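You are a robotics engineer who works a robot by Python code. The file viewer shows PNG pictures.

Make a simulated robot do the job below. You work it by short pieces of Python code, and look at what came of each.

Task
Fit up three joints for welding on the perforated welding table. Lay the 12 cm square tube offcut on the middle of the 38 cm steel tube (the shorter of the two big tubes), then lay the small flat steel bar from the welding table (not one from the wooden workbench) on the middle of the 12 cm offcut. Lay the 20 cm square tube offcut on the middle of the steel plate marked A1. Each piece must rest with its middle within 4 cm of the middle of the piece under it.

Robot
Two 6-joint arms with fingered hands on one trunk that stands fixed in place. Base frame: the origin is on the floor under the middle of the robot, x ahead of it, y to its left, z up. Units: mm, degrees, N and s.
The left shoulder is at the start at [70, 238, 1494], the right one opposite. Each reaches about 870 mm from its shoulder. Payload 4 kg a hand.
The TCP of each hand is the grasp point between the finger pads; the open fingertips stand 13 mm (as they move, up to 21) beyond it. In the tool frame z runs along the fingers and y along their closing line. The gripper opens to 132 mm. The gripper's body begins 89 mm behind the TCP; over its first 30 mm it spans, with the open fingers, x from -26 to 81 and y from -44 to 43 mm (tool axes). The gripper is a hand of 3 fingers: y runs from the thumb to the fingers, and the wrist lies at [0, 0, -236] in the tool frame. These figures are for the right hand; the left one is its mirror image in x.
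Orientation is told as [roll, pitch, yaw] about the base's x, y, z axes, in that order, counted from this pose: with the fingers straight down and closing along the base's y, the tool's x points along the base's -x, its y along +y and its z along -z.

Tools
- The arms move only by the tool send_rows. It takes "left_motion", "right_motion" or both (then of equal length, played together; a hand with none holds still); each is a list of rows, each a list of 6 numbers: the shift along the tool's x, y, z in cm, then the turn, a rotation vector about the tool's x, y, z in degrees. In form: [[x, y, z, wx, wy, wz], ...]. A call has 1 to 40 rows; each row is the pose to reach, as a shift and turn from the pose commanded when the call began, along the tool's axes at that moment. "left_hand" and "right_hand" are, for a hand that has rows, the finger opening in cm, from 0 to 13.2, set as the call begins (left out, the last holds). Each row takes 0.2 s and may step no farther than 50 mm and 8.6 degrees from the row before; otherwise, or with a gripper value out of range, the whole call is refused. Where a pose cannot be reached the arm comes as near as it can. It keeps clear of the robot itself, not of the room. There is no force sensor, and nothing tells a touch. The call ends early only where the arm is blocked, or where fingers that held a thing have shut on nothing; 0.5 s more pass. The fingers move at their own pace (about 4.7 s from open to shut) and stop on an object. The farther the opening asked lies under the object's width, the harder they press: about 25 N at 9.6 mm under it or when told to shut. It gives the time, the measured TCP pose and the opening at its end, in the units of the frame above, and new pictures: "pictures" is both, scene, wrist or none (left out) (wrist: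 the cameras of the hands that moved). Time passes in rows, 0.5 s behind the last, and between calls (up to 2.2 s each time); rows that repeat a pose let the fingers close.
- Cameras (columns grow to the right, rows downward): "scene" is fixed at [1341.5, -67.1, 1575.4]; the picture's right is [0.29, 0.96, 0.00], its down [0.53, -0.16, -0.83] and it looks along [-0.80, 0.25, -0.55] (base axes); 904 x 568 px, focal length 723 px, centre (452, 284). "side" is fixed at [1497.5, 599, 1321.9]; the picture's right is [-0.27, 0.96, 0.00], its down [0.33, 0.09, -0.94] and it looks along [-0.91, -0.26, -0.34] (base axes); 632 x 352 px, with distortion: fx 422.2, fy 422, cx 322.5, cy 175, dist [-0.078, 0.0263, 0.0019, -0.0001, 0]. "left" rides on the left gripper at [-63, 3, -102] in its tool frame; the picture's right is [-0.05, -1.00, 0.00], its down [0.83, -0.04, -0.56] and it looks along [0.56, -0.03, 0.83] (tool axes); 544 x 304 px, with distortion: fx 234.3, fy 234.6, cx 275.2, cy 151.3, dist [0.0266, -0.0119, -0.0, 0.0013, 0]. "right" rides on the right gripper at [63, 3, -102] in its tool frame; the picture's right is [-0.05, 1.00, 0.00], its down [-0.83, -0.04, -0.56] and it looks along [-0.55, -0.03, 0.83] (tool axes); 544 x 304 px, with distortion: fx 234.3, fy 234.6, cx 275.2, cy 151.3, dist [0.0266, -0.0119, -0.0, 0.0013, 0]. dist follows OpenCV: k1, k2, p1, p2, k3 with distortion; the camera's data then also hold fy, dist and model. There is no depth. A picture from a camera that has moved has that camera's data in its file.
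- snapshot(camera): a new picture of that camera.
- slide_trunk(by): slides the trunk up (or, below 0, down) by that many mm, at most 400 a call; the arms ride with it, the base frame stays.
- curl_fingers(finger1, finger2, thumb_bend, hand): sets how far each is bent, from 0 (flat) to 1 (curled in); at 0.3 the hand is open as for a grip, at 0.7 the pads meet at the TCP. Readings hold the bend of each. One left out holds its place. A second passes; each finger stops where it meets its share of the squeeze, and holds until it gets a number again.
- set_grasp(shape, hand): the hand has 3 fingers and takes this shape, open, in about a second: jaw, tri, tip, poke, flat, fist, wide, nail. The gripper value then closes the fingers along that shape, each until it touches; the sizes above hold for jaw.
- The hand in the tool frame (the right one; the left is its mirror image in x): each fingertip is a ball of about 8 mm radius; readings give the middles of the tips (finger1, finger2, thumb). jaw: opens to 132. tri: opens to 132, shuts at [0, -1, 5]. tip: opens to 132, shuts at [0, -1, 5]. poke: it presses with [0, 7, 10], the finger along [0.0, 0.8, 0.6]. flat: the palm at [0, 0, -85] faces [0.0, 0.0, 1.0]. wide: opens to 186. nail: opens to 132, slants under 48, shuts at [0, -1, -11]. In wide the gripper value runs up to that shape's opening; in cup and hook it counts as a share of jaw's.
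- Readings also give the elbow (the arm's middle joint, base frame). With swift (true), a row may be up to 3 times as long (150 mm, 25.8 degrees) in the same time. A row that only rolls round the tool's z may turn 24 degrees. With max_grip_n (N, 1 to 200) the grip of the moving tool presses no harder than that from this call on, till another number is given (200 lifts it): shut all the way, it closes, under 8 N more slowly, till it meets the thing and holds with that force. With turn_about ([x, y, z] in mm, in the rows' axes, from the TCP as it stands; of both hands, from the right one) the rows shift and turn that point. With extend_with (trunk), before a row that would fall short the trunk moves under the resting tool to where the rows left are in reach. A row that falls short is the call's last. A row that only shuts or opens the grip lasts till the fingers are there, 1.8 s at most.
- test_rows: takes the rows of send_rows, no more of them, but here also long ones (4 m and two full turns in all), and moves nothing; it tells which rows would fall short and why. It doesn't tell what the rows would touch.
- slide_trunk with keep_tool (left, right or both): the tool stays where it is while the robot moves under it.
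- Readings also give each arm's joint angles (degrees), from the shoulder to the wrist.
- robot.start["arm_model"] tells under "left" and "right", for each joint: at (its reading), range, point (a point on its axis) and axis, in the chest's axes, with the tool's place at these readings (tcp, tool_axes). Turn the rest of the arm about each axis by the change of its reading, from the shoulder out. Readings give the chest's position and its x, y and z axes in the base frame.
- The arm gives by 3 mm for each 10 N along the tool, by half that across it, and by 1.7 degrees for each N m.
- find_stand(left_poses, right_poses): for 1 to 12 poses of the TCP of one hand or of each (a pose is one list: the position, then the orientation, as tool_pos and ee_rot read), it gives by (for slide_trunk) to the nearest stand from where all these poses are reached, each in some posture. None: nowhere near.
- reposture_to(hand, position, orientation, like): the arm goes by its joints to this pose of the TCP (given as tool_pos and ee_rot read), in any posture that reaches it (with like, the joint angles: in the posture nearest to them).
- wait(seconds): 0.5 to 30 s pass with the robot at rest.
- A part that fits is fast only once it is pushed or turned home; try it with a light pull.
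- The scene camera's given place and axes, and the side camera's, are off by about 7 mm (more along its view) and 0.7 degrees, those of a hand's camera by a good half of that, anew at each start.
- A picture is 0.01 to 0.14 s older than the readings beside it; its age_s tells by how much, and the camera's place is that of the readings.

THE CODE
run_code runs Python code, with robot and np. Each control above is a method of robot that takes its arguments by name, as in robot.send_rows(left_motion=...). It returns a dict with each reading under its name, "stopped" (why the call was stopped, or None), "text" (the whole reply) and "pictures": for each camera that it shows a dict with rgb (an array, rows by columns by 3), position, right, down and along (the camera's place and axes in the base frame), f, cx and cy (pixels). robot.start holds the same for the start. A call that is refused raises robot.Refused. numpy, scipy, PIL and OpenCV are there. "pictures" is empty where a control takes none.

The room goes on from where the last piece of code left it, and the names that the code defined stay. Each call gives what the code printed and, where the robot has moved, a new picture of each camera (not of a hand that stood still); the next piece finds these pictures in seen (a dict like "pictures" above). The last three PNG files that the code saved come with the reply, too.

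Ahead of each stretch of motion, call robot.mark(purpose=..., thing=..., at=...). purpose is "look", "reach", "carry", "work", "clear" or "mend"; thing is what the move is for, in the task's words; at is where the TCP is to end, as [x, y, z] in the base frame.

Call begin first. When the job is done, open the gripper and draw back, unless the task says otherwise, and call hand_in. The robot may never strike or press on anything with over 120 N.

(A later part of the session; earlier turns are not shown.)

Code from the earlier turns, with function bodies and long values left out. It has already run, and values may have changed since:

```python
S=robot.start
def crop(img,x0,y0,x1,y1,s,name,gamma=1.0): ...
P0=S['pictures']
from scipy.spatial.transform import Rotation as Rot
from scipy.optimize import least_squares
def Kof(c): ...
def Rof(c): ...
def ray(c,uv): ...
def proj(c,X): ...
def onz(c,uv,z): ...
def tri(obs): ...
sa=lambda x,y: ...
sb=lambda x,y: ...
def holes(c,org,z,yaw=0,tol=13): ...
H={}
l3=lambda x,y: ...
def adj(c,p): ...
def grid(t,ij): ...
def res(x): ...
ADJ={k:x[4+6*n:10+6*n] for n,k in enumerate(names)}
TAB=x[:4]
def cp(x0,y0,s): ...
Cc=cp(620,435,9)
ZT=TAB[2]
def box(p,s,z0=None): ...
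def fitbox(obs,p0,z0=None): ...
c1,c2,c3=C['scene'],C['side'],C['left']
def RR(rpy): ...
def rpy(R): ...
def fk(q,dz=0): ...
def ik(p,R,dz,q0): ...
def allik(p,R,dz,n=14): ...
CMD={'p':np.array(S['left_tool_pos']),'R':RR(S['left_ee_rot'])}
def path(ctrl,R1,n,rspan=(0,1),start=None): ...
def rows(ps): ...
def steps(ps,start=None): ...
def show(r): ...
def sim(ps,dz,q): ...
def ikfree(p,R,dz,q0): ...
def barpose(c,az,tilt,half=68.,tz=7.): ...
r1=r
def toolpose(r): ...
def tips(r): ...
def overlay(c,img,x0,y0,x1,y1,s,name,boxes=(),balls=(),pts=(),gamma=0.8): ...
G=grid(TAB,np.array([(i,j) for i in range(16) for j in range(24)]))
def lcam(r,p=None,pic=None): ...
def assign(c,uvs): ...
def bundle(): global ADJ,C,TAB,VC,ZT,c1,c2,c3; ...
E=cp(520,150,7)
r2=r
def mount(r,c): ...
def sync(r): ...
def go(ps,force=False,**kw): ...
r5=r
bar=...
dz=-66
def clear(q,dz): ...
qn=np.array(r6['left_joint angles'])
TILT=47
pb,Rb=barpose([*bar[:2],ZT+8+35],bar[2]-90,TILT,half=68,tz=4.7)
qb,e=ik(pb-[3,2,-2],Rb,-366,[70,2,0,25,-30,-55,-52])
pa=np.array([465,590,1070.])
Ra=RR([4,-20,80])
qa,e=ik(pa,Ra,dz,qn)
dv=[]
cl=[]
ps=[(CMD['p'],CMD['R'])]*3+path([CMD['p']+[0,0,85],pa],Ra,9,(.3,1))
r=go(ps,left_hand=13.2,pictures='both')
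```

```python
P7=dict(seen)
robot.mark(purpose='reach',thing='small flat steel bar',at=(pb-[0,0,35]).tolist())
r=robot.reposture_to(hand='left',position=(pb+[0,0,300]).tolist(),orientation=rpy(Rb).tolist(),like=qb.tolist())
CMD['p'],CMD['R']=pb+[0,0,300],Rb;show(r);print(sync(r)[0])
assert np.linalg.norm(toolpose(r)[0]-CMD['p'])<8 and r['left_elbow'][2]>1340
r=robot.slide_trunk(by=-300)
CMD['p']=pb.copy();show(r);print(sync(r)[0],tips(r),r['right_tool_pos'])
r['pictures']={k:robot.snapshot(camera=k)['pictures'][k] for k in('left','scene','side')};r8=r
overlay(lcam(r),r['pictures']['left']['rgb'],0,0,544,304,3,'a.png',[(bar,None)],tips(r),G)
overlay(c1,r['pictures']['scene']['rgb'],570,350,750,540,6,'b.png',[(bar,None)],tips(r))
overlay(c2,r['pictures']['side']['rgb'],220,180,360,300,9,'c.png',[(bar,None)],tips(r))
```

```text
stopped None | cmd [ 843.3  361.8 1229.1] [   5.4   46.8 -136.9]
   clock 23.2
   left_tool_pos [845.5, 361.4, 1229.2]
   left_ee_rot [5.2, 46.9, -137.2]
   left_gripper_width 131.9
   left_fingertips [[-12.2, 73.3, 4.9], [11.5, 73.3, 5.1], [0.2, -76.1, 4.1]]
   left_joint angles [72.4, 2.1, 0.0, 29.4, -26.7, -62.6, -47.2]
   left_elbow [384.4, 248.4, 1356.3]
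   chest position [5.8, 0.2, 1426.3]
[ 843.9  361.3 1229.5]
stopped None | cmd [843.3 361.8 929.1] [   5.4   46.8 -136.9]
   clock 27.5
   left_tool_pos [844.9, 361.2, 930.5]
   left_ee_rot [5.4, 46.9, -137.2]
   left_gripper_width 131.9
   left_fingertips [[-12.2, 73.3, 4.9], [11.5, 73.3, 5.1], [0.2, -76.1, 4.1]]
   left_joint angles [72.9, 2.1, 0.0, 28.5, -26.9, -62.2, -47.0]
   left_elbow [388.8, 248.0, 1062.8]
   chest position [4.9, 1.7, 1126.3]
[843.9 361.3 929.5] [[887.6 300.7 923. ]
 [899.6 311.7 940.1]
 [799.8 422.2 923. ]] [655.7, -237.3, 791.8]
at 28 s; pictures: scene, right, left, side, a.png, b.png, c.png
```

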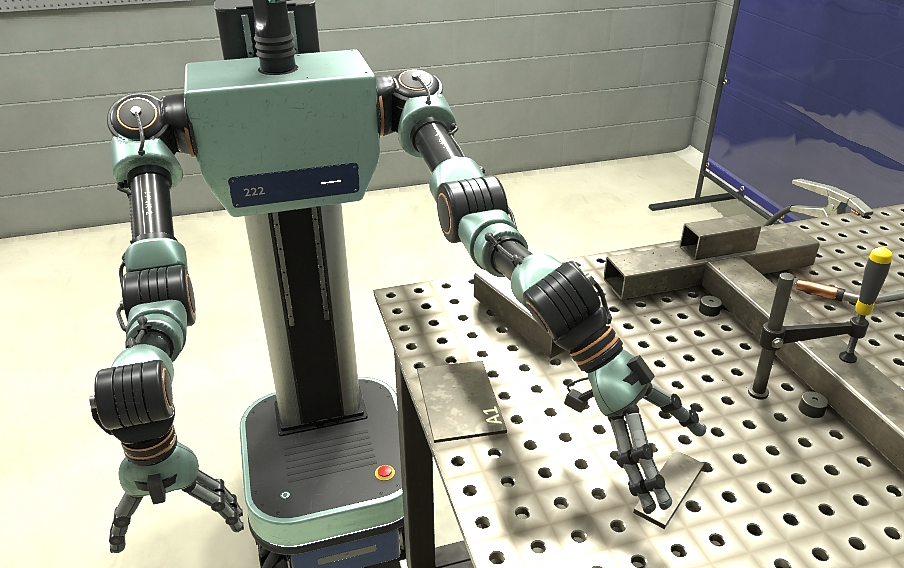

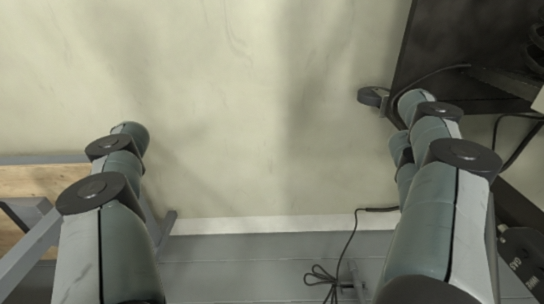

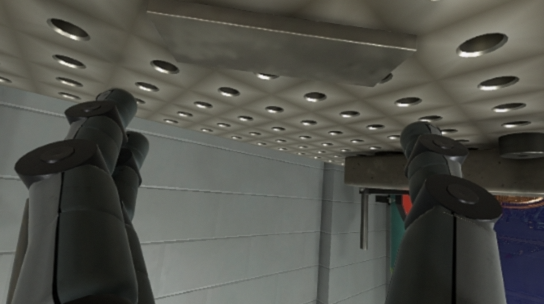

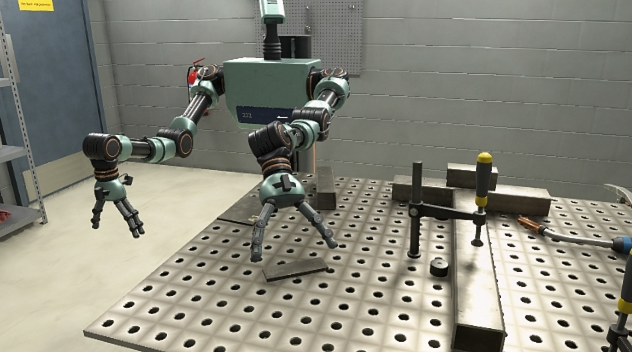

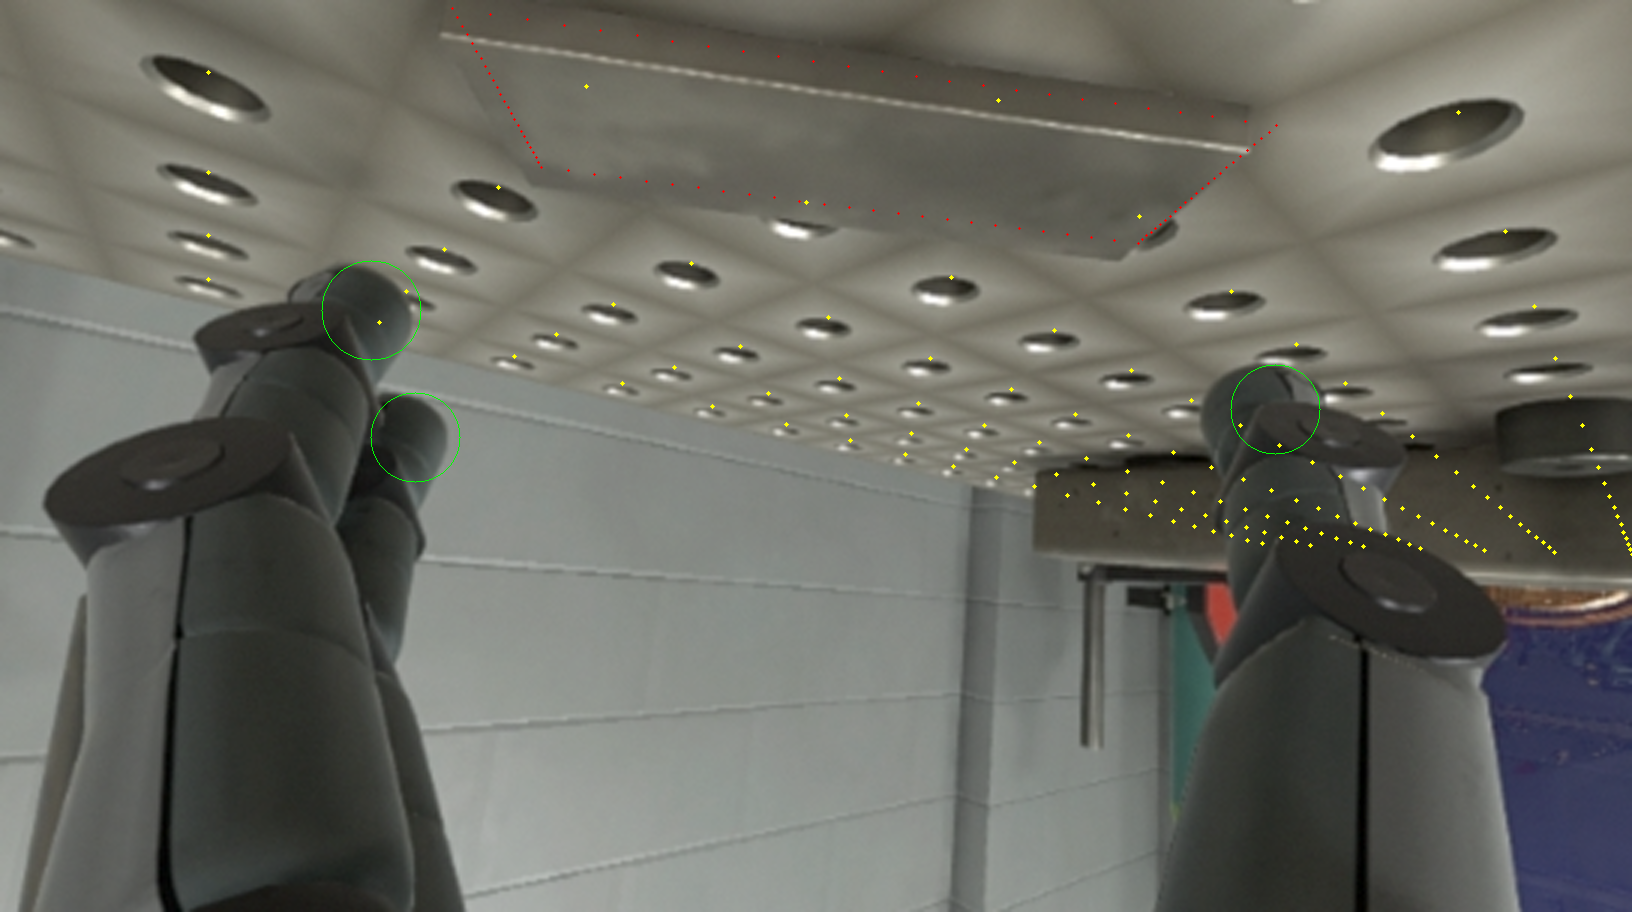

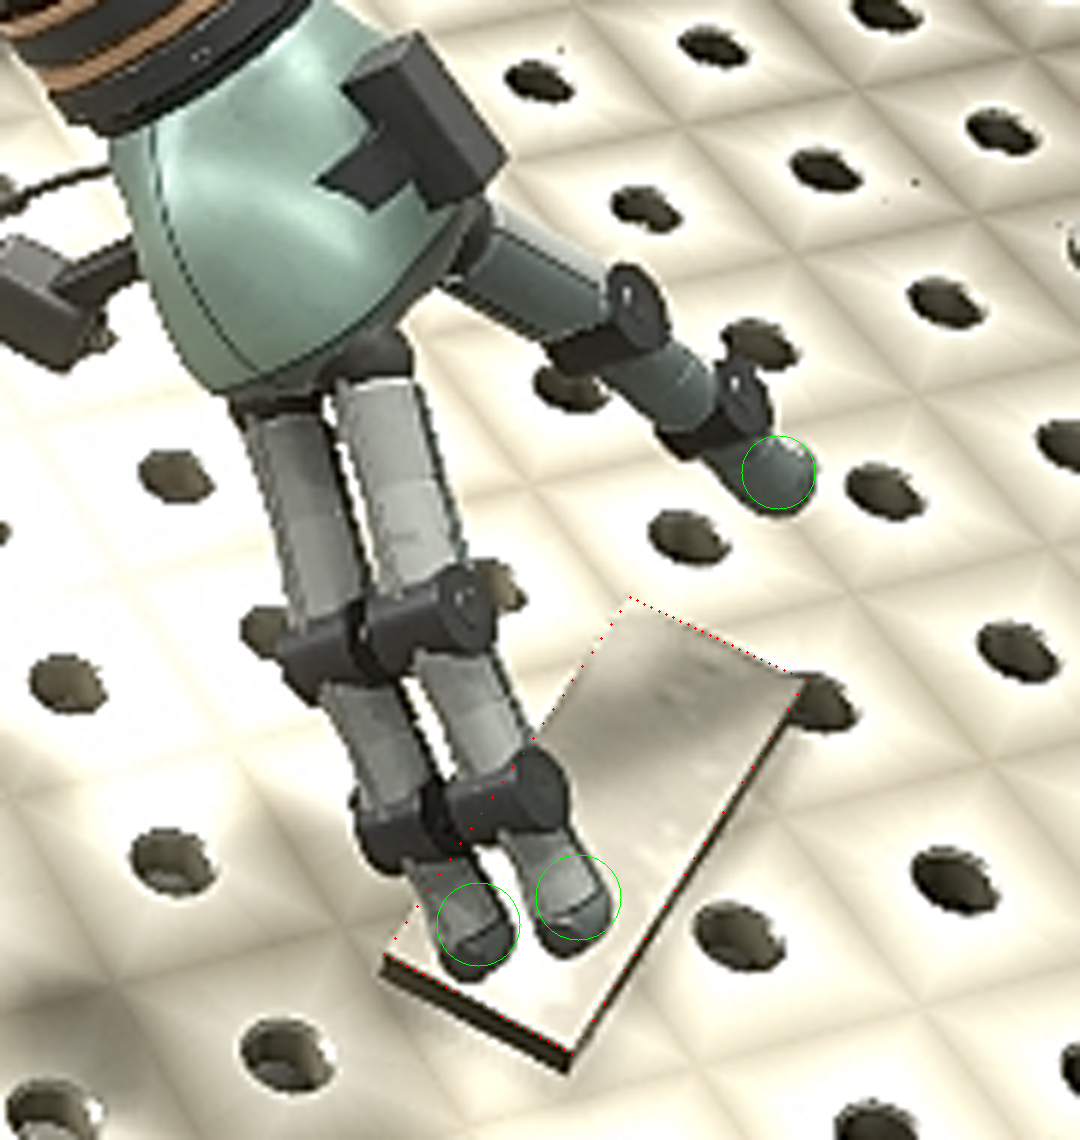

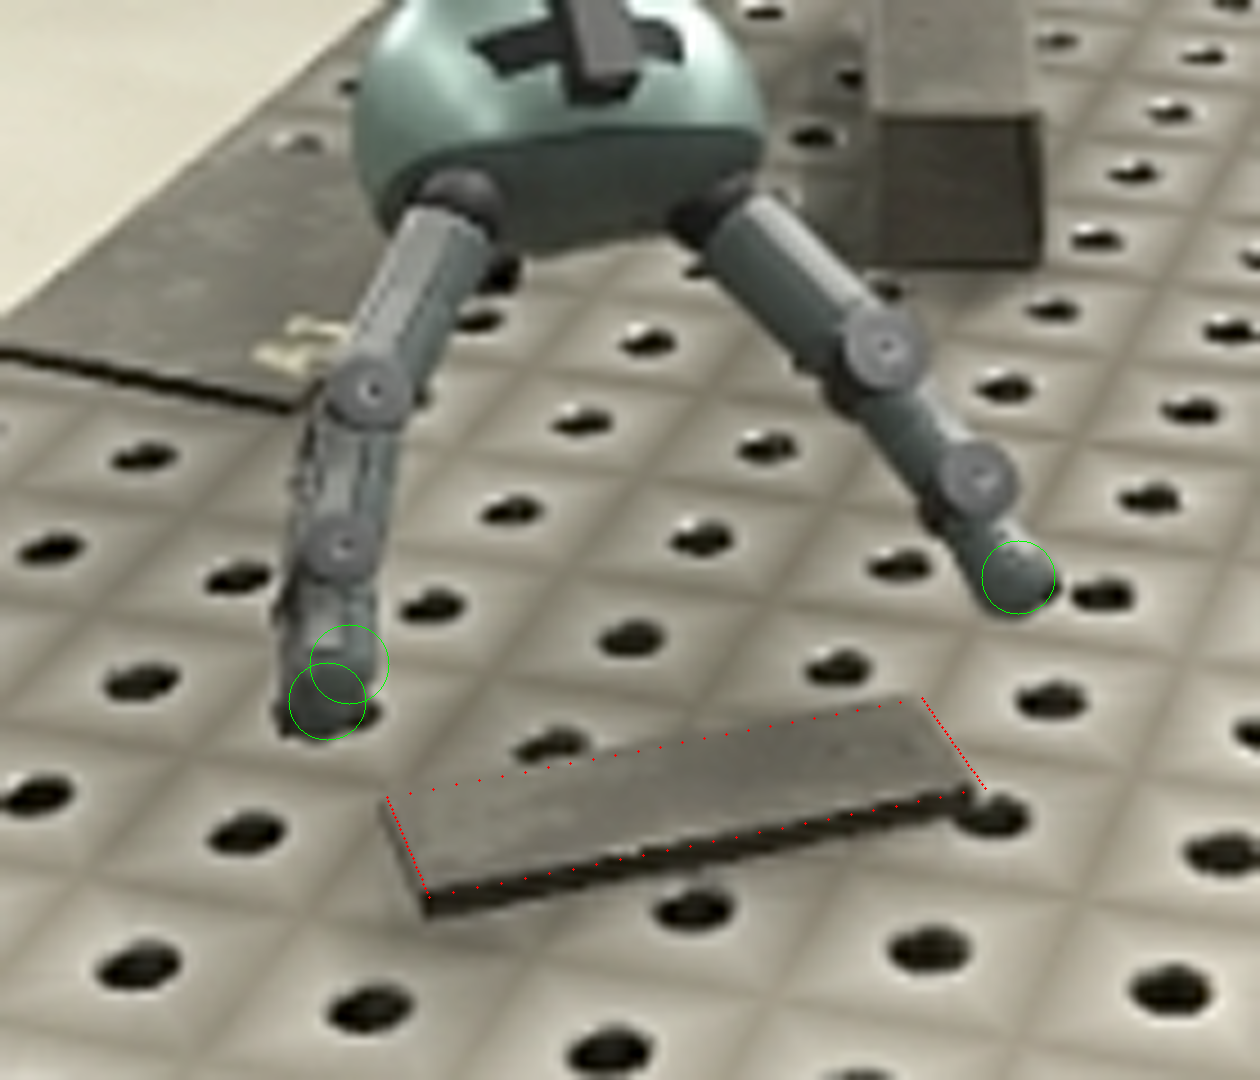

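```python
MR=np.array([[-0.050,-0.9987,-0.0015],[0,0,0],[0.5557,-0.029,0.8309]]);MR[1]=np.cross(MR[2],MR[0])
def wcam(p,R,m):
    c={k:P0['left'][k] for k in('f','fy','cx','cy','dist')}
    Q=R@Rot.from_rotvec(m[3:],degrees=True).as_matrix()
    c['position']=p+R@(np.array([-63,3,-102])+m[:3]);c['right'],c['down'],c['along']=Q@MR[0],Q@MR[1],Q@MR[2];return c
def prior(r):
    p,R=toolpose(r);return (p+r['pictures']['left']['position']-R@[-63,3,-102])/2,R
OPEN=np.array([[-12.1,73.9,4.8],[11.9,73.9,4.9],[0,-75.2,4.1]])
E8=cp(570,350,6);S8=cp(220,180,9);E2=cp(520,190,8);S3=cp(340,130,12)
def V(r,h,wt=(),ext=(),T=None): return dict(r=r,h=assign(lcam(r),[l3(*p) for p in h]) if len(h) else np.zeros((0,4)),wt=[(i,l3(*p)) for i,p in wt],ext=ext,T=np.array(r['left_fingertips']) if T is None else T)
VS=[V(S,[],T=OPEN),
 V(r1,[(1104,89),(1058,277),(986,576),(1126,594),(1543,643),(1610,514),(694,541),(58,465),(22,307)],[(0,(580,321)),(1,(597,445)),(2,(1049,404))],[('scene',0,E(619,626)),('scene',1,E(566,603)),('scene',2,E(302,677))]),
 V(r2,[(1222,97),(1144,323),(1029,662),(1593,812)],[],[('scene',0,E2(676,481)),('scene',1,E2(622,455)),('scene',2,E2(326,612))]),
 V(r5,[(580,169),(1283,35),(1495,46),(1228,233),(1422,250),(1107,671),(1077,783),(1051,883),(1592,764),(1528,880),(587,680),(588,775),(589,862)]),
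 V(r8,[(205,89),(207,185),(207,246),(494,200),(441,260),(686,274),(610,314),(945,290),(823,327),(1049,341),(1224,304),(1446,135),(1495,248),(1527,322),(1547,373),(1126,380),(926,367),(736,354)],[(0,(362,312)),(1,(403,438)),(2,(1246,412))],[('scene',0,E8(478,933)),('scene',1,E8(569,912)),('scene',2,E8(778,478)),('side',0,S8(325,703)),('side',2,S8(1014,579))],OPEN)]
VS[0]['h']=H['left']
FX=['scene','side','right']
def bundle2():
    global TAB,ZT,c1,c2,MOUNT,TP,VC
    def pose(v,d):
        p,R=prior(v['r']);return p+d[:3],Rot.from_rotvec(d[3:],degrees=True).as_matrix()@R
    def rs(x):
        o=[];cams={}
        for n,k in enumerate(FX):
            p=x[4+6*n:10+6*n];cams[k]=c=adj(P0[k],p)
            e=(proj(c,grid(x[:4],H[k][:,:2]))-H[k][:,2:]).ravel()/.5;o.append(np.sign(e)*np.sqrt(2*np.log1p(e*e/2)))
            s=.55 if k=='right' else 1;o+=[p[:3]/(5*s),p[3:]/(.45*s)]
        m=x[22:28];o+=[m[:3]/3,m[3:]/.3]
        for n,v in enumerate(VS):
            d=x[28+6*n:34+6*n];p,R=pose(v,d);c=wcam(p,R,m);T=v['T']@R.T+p;o+=[d[:3]/1.2,d[3:]/.2]
            if len(v['h']): o.append((proj(c,grid(x[:4],v['h'][:,:2]))-v['h'][:,2:]).ravel()/.5)
            for i,uv in v['wt']: o.append((proj(c,T[i])[0]-uv)/1.3)
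            for k,i,uv in v['ext']: o.append((proj(cams[k],T[i])[0]-uv)/.7)
        return np.concatenate(o)
    f=least_squares(rs,np.r_[TAB,np.concatenate([ADJ[k] for k in FX]),np.zeros(6+6*len(VS))]);x=f.x
    TAB=x[:4];ZT=TAB[2];c1=adj(P0['scene'],x[4:10]);c2=adj(P0['side'],x[10:16]);MOUNT=x[22:28]
    TP=[pose(v,x[28+6*n:34+6*n]) for n,v in enumerate(VS)];VC=[wcam(*t,MOUNT) for t in TP]
    print('TAB',np.round(TAB,2).tolist(),'mount',MOUNT,'maxres',np.sort(np.abs(f.fun))[-6:]);print(x[28:].reshape(-1,6))
bundle2()
cw=VC[-1]
bar=fitbox([(c1,(-1,1,1),Cc(128,662)),(c1,(-1,-1,1),Cc(407,815)),(c1,(1,-1,1),Cc(759,256)),(c1,(1,1,1),Cc(495,130)),(c1,(-1,1,0),Cc(119,698)),(c1,(-1,-1,0),Cc(402,850)),(cw,(-1,1,1),l3(440,36)),(cw,(1,1,1),l3(1250,153)),(cw,(1,1,0),l3(1250,106)),(cw,(1,-1,1),l3(1122,261)),(cw,(-1,-1,1),l3(533,185))],bar)
T=OPEN@TP[-1][1].T+TP[-1][0]
ub=np.array([np.cos(np.radians(bar[2])),np.sin(np.radians(bar[2])),0]);vb=np.array([ub[1],-ub[0],0])
print('tips along, across, height',[(np.array([(t-[*bar[:2],0])@ub,(t-[*bar[:2],0])@vb,t[2]-ZT])) for t in T],TP[-1][0])
```

```text
TAB [323.82, 125.0, 880.08, -0.16] mount [ 3.5 -1.4  0.2  0.2  0.   0.4] maxres [1.6 1.7 2.3 2.4 2.4 2.9]
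[[-0.1 -0.3  0.4 -0.   0.  -0.2]
 [-0.5  0.5 -0.1 -0.1  0.  -0.2]
 [-1.3  0.5  0.8  0.  -0.  -0.1]
 [ 1.3 -0.6 -1.  -0.   0.1  0.2]
 [ 0.1 -0.4 -1.   0.   0.1  0.1]]
[843.7 360.2 125.6 119.4  39.    7.8] res 0.4710108049790733
tips along, across, height [array([-75.7,   1.2,  43. ]), array([-73.6,  17.5,  60.4]), array([73.9,  0.3, 42.8])] [845.6 360.4 930.5]
at 28 s; pictures: none, as the robot has not moved
```

```python
gb=CMD['p']+ub*0.9-vb*0.75+[0,0,-35.0]
robot.mark(purpose='reach',thing='small flat steel bar',at=gb.tolist())
r=go(path([gb],CMD['R'],6),pictures='both');r9=r
r['pictures']['side']=robot.snapshot(camera='side')['pictures']['side']
G=grid(TAB,np.array([(i,j) for i in range(16) for j in range(24)]))
p_,R_=prior(r);T=OPEN@R_.T+p_;print(T)
overlay(wcam(p_,R_,MOUNT),r['pictures']['left']['rgb'],0,0,544,304,3,'a.png',[(bar,None)],T,G)
overlay(c1,r['pictures']['scene']['rgb'],570,380,750,550,6,'b.png',[(bar,None)],T)
overlay(c2,r['pictures']['side']['rgb'],220,200,360,300,9,'c.png',[(bar,None)],T)
```

```text
stopped None | cmd [842.1 362.1 894.1] [   5.4   46.8 -136.9]
   clock 29.2
   left_tool_pos [842.8, 361.3, 895.4]
   left_ee_rot [4.9, 47.1, -137.2]
   left_gripper_width 131.6
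   left_fingertips [[-12.2, 73.3, 4.9], [11.5, 73.3, 5.1], [0.2, -76.1, 4.1]]
   left_joint angles [70.8, 2.0, 0.0, 26.3, -28.2, -58.5, -44.7]
   left_elbow [381.7, 249.3, 1048.3]
   chest position [4.9, 1.6, 1126.3]
  * left joints allow a turn about the tool's z of: [120.0, -210.0]
   sync [842.8 361.9 894.6]
[[886.2 299.4 888.5]
 [898.2 310.6 906. ]
 [797.7 420.1 889.1]]
at 29 s; pictures: scene, left, side, a.png, b.png, c.png
```

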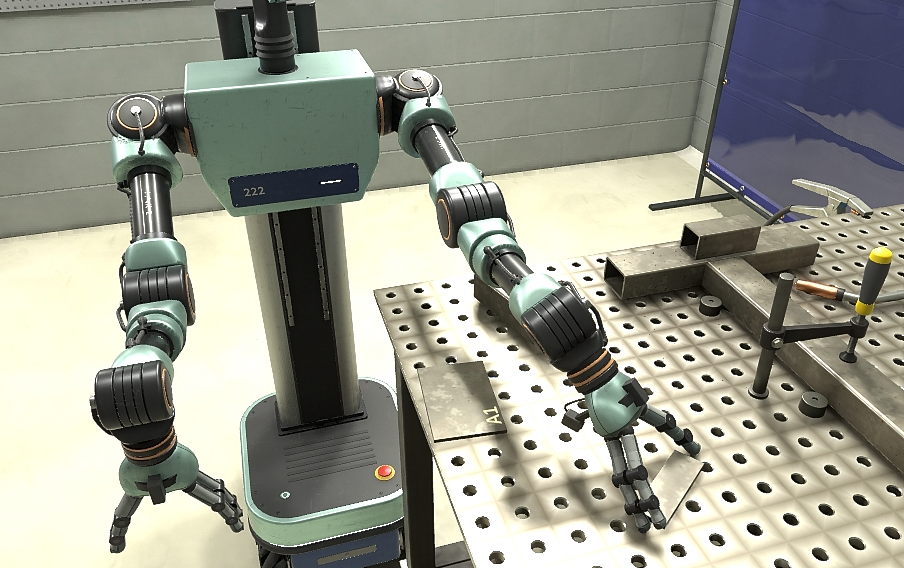

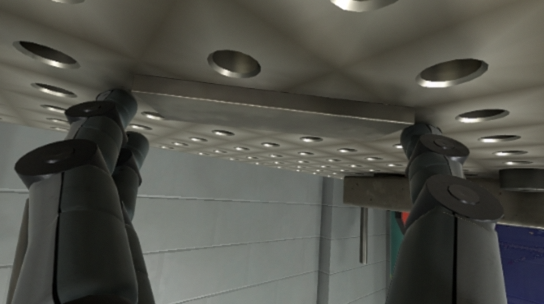

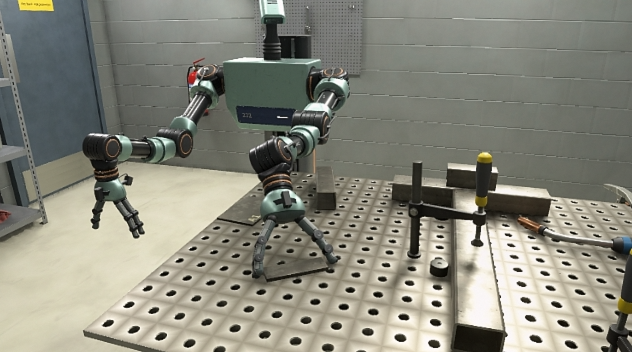

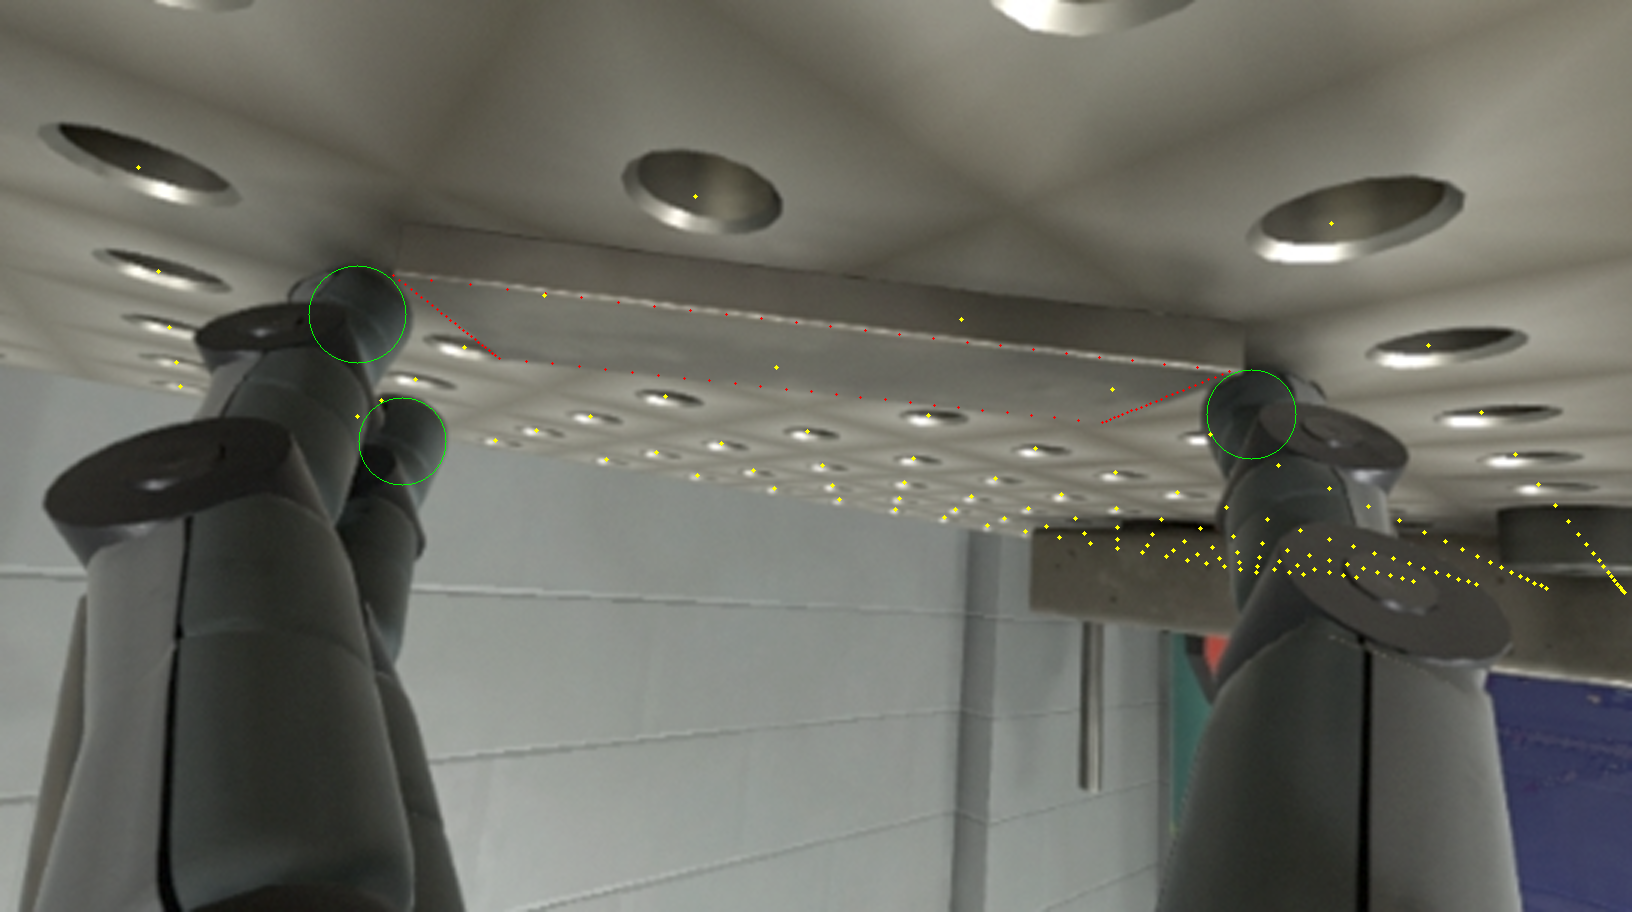

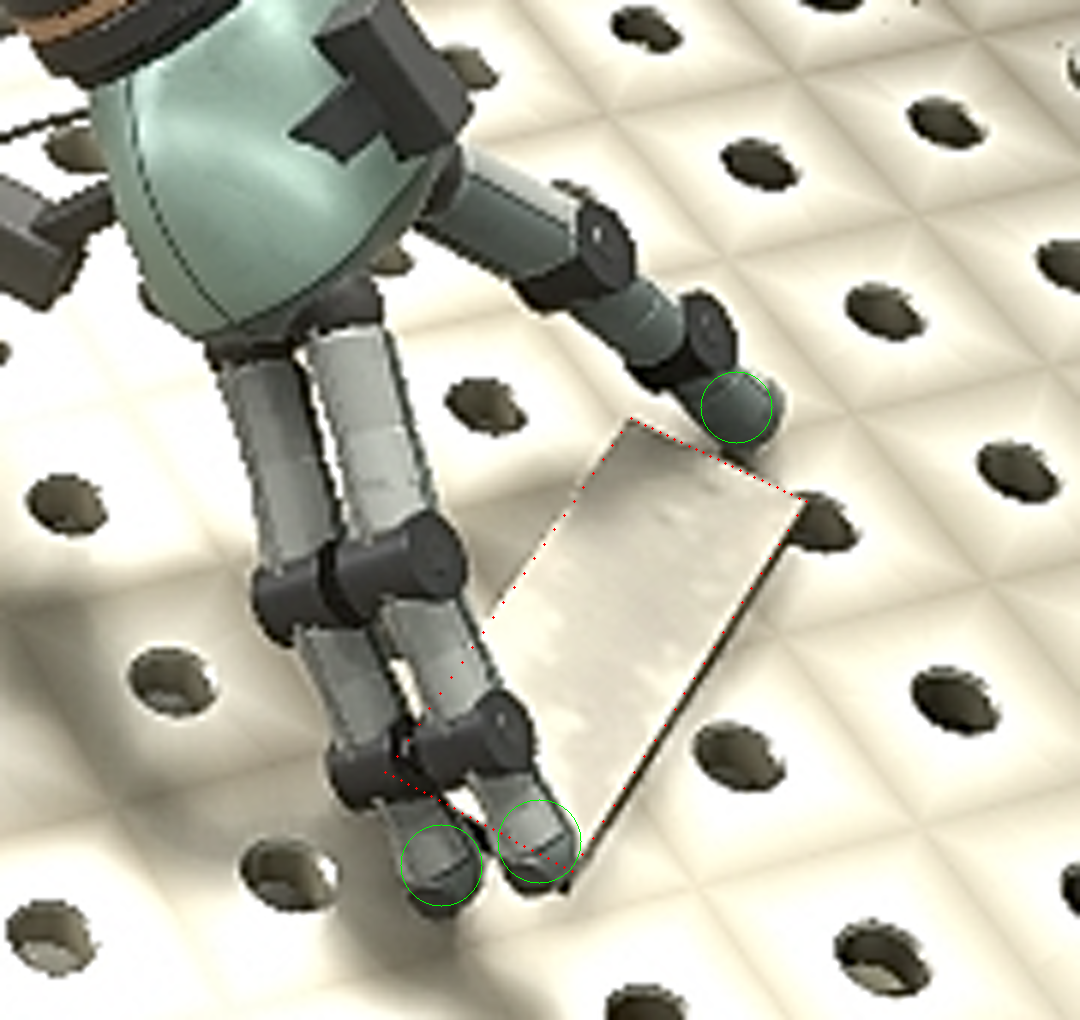

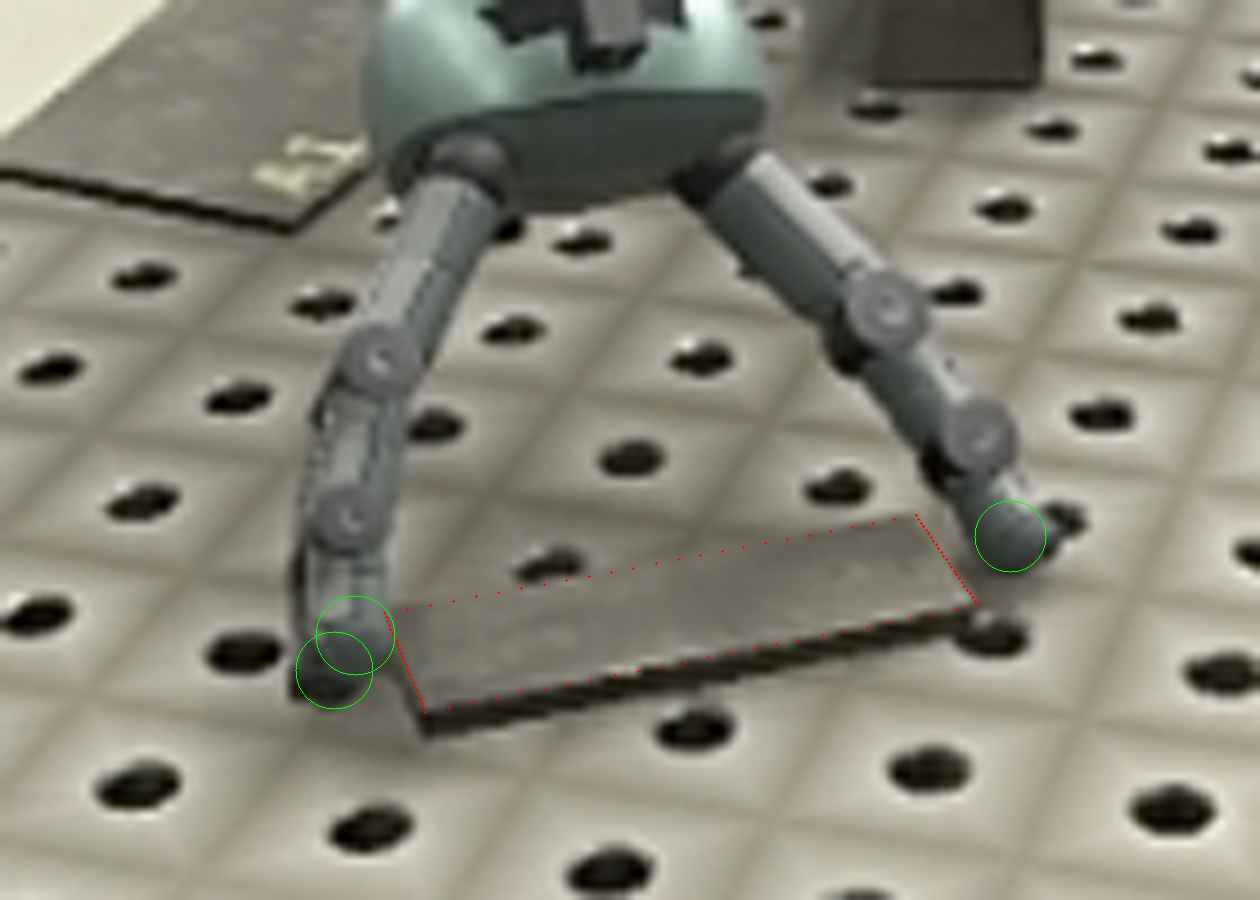

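```python
def V2(r,h,wt=(),ext=(),T=None):
    c=wcam(*prior(r),MOUNT)
    return dict(r=r,h=assign(c,[l3(*p) for p in h]),wt=[(i,l3(*p)) for i,p in wt],ext=ext,T=np.array(r['left_fingertips']) if T is None else T)
E9=cp(570,380,6);S9=cp(220,200,9)
VS.append(V2(r9,[(141,167),(702,195),(1350,223),(161,271),(1443,348),(1496,416),(670,399),(933,417),(813,433),(1041,451),(595,418),(726,446),(1527,458)],[(0,(362,312)),(2,(1246,412))],[('scene',0,E9(441,874)),('scene',1,E9(536,851)),('scene',2,E9(744,413)),('side',0,S9(333,672)),('side',2,S9(1012,539))],OPEN))
bundle2()
def rel(T): return [(np.array([(t-[*bar[:2],0])@ub,(t-[*bar[:2],0])@vb,t[2]-ZT])) for t in T]
for k in(-2,-1): print(TP[k][0],rel(OPEN@TP[k][1].T+TP[k][0]))
a=r9['pictures']['left']['rgb'][::-1,::-1]
im=np.concatenate([a[140:240,90:180],a[140:240,390:480]],1)
crop(im,0,0,180,100,9,'a.png',.55)
```

```text
TAB [323.66, 124.92, 880.26, -0.13] mount [ 3.5 -1.3  0.1  0.2  0.   0.4] maxres [1.6 1.8 2.3 2.4 2.4 2.9]
[[-0.4 -0.5  0.5 -0.1  0.  -0.2]
 [-0.8  0.4 -0.1 -0.1  0.  -0.2]
 [-1.6  0.4  0.9  0.  -0.  -0.1]
 [ 1.  -0.7 -0.9 -0.   0.1  0.2]
 [-0.1 -0.1 -0.9  0.   0.1  0.1]
 [ 1.4  0.  -0.5 -0.1  0.  -0.2]]
[845.4 360.6 930.6] [array([-75.3,   1.2,  42.9]), array([-73.3,  17.5,  60.3]), array([74.3,  0.3, 42.8])]
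[844.1 360.1 895.8] [array([-75. ,   0. ,   7.9]), array([-73. ,  16.3,  25.4]), array([74.6, -1.1,  8.3])]
at 29 s; pictures: a.png
```

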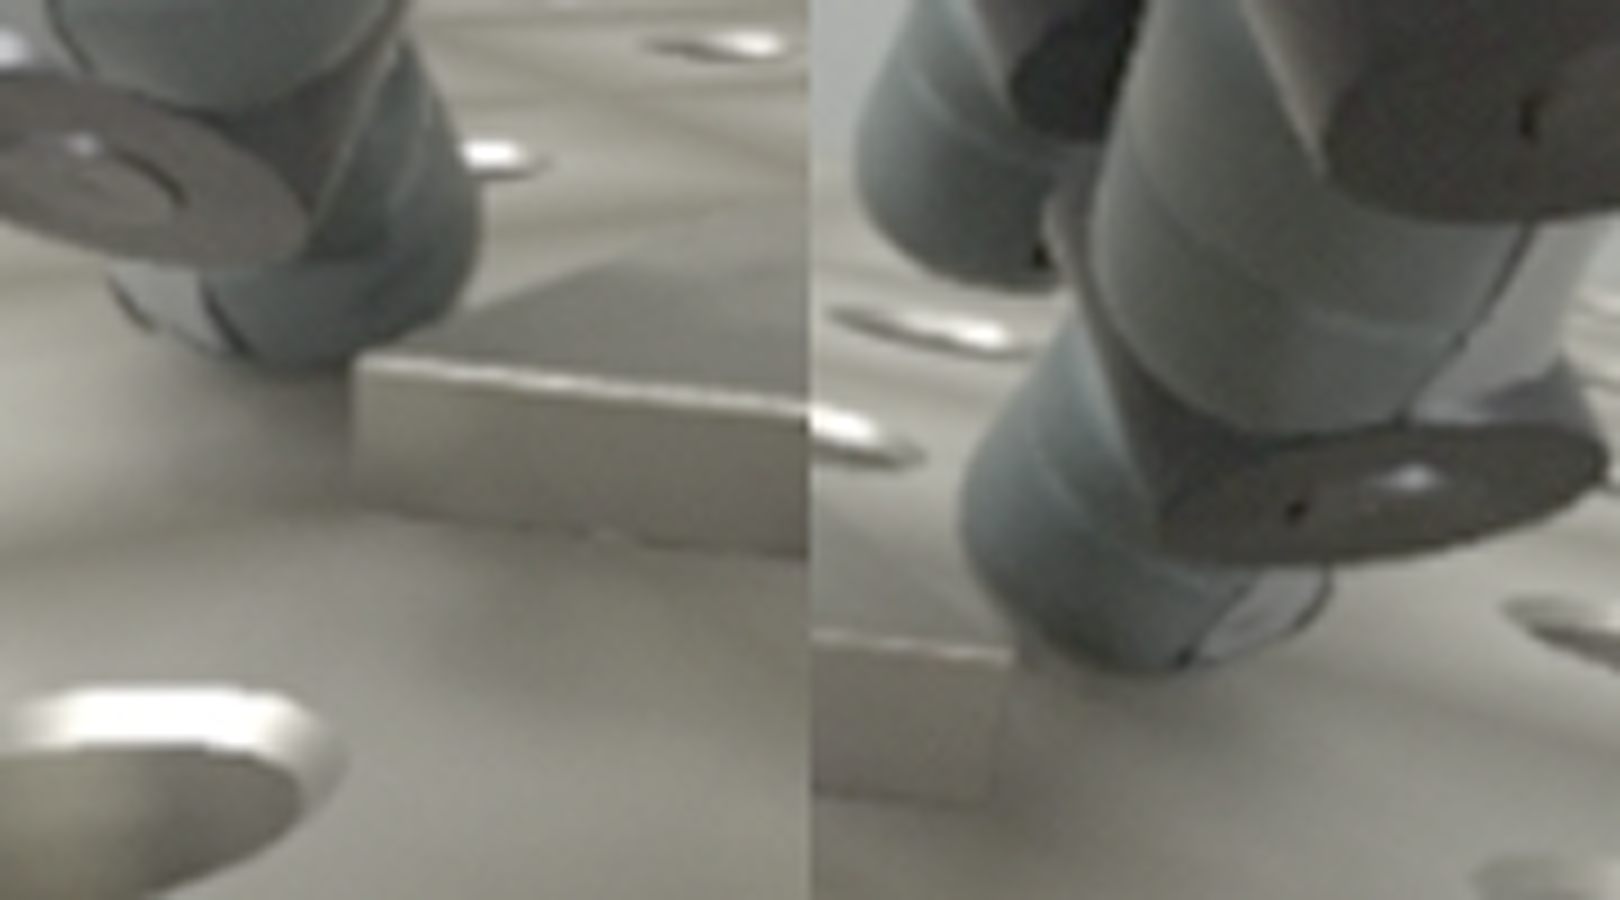

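```python
gb=CMD['p']+vb*0.4+[0,0,-0.5]
r=go([(gb,CMD['R'])]*5,left_hand=10.6,pictures='both');r10=r
print(r['left_bend'])
a=r['pictures']['left']['rgb'][::-1,::-1]
crop(np.ascontiguousarray(a),60,110,500,270,4,'a.png',.55)
crop(r['pictures']['scene']['rgb'],590,410,740,545,7,'b.png',.8)
```

```text
stopped None | cmd [842.5 362.4 893.6] [   5.4   46.8 -136.9]
   clock 31.1
   left_tool_pos [845.1, 360.4, 896.7]
   left_ee_rot [4.8, 47.2, -137.6]
   left_gripper_width 108.0
   left_fingertips [[-12.6, 68.3, 3.3], [11.8, 57.9, 5.9], [-0.6, -63.9, 3.7]]
   left_joint angles [71.7, 2.0, 0.0, 24.6, -28.5, -57.8, -44.3]
   left_elbow [383.0, 250.3, 1054.4]
   chest position [5.0, 1.4, 1126.3]
  * left joints allow a turn about the tool's z of: [120.0, -210.0]
   sync [843.  363.2 894.1]
[0.34, 0.4, 0.38]
at 31 s; pictures: scene, left, side, a.png, b.png
```

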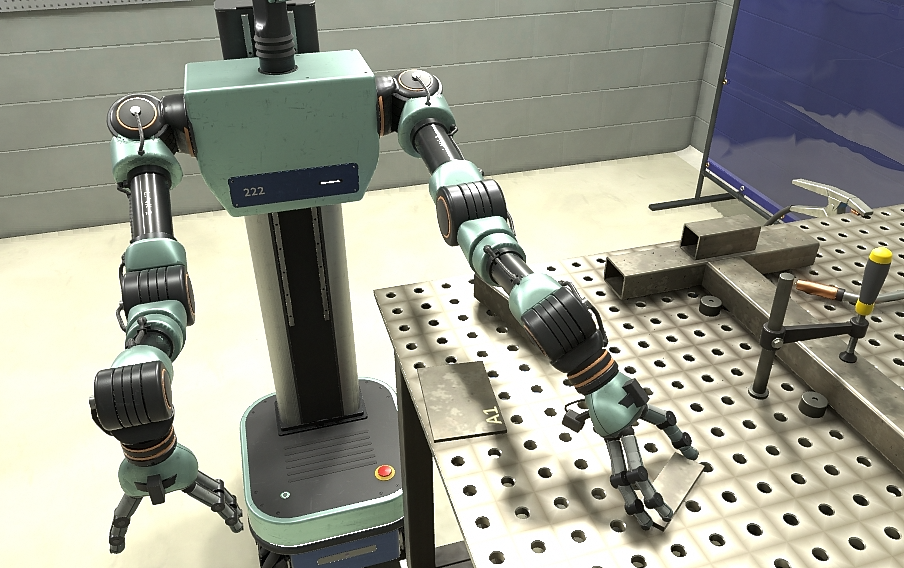

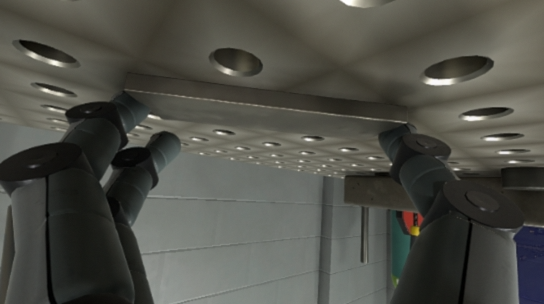

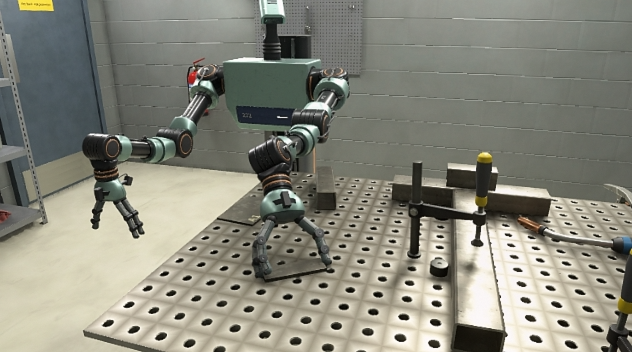

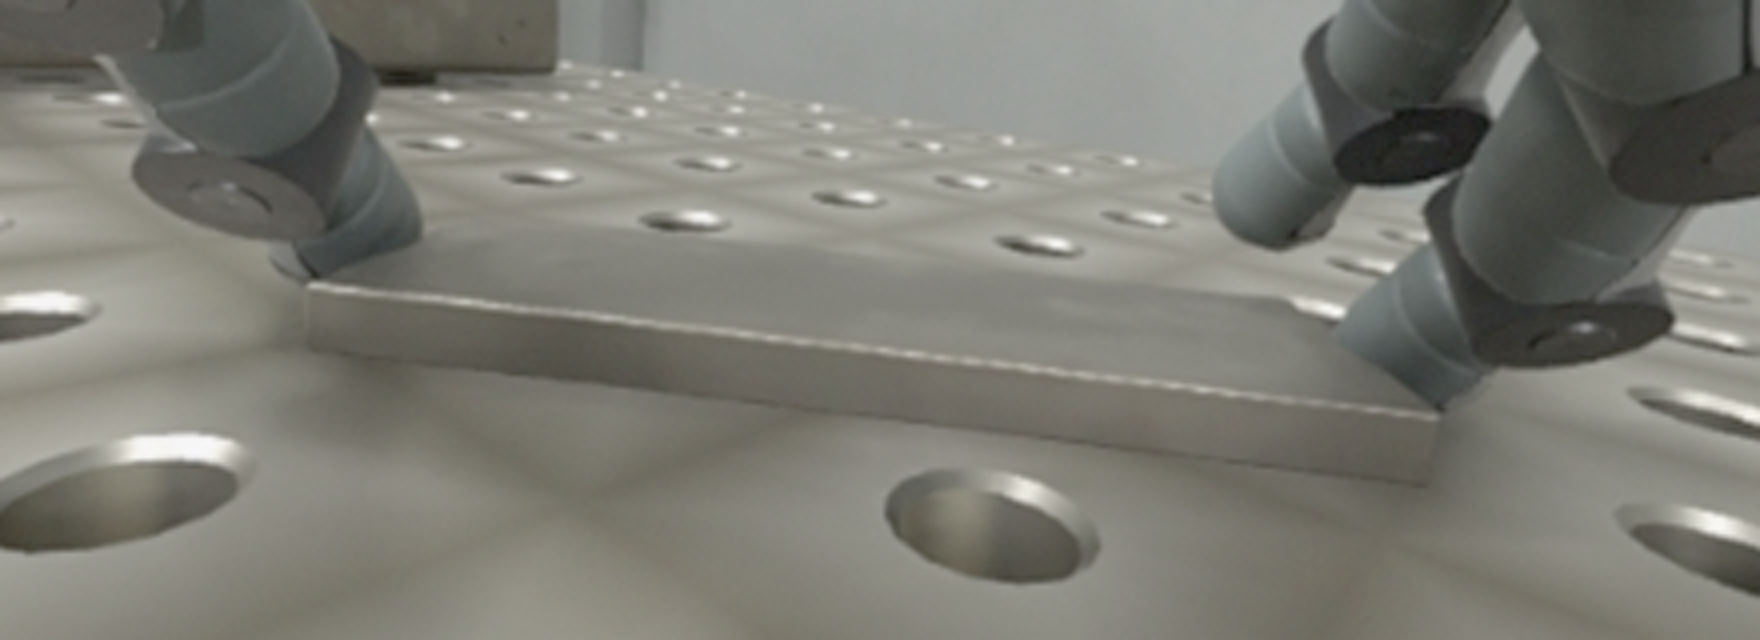

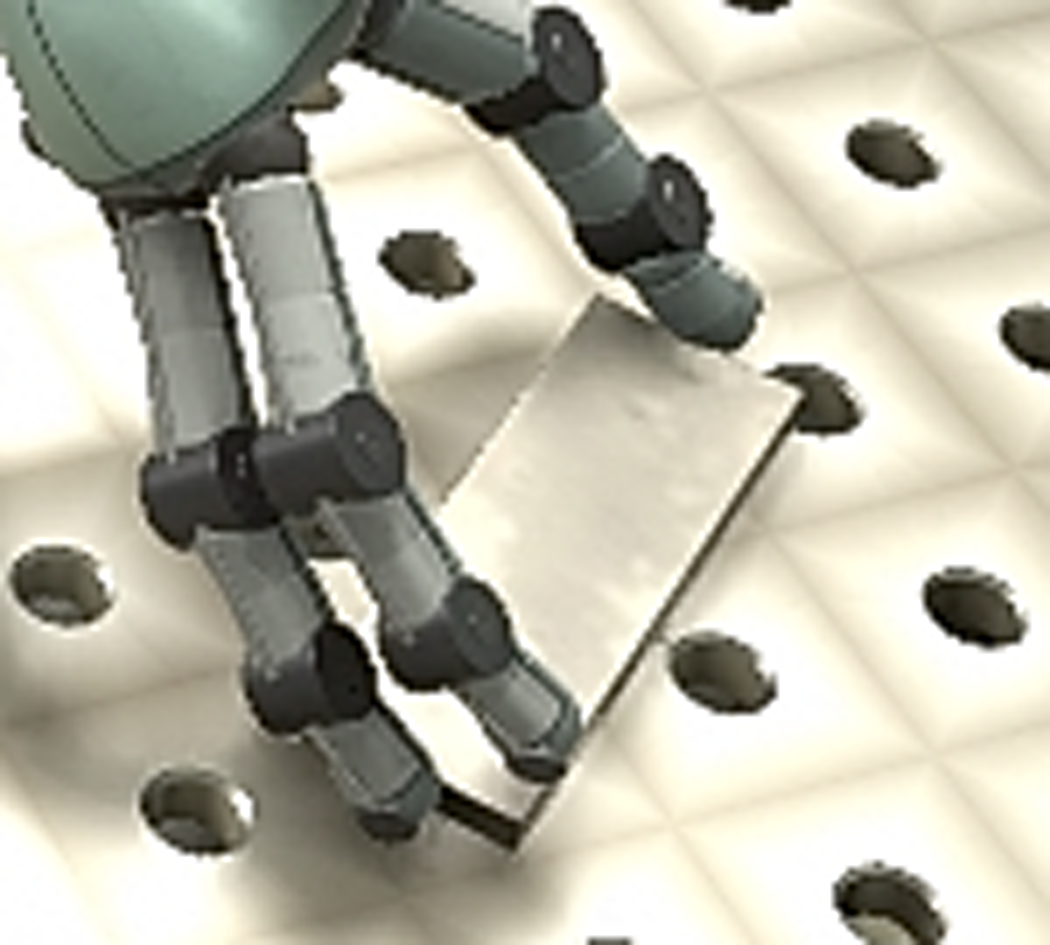

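```python
robot.mark(purpose='carry',thing='small flat steel bar',at=[433,690,996])
r=go(path([gb+[0,0,22]],CMD['R'],5),pictures='both');r11=r
a=r['pictures']['left']['rgb'][::-1,::-1]
crop(np.ascontiguousarray(a),60,110,500,270,4,'a.png',.55)
crop(r['pictures']['scene']['rgb'],590,410,740,545,7,'b.png',.8)
crop(r['pictures']['scene']['rgb'],660,195,790,285,10,'c.png',.8)
```

```text
stopped stopped in row 5 (left hand): the held thing left the tool; the commanded pose is now the measured one | cmd [842.5 362.4 915.6] [   5.4   46.8 -136.9]
   clock 32.4
   left_tool_pos [843.3, 360.4, 916.9]
   left_ee_rot [5.2, 46.9, -137.1]
   left_gripper_width 97.2
   left_fingertips [[-11.1, 59.4, 5.3], [12.1, 59.3, 4.7], [-0.3, -60.7, 4.4]]
   left_joint angles [71.5, 2.1, 0.0, 28.7, -27.1, -61.2, -46.4]
   left_elbow [384.1, 248.3, 1051.0]
   chest position [5.0, 1.7, 1126.3]
  * left joints allow a turn about the tool's z of: [120.0, -210.0]
  * stopped in row 5 (left hand): the held thing left the tool; the commanded pose is now the measured one
   sync [842.2 361.5 916.2]
at 32 s; pictures: scene, left, side, a.png, b.png, c.png
```

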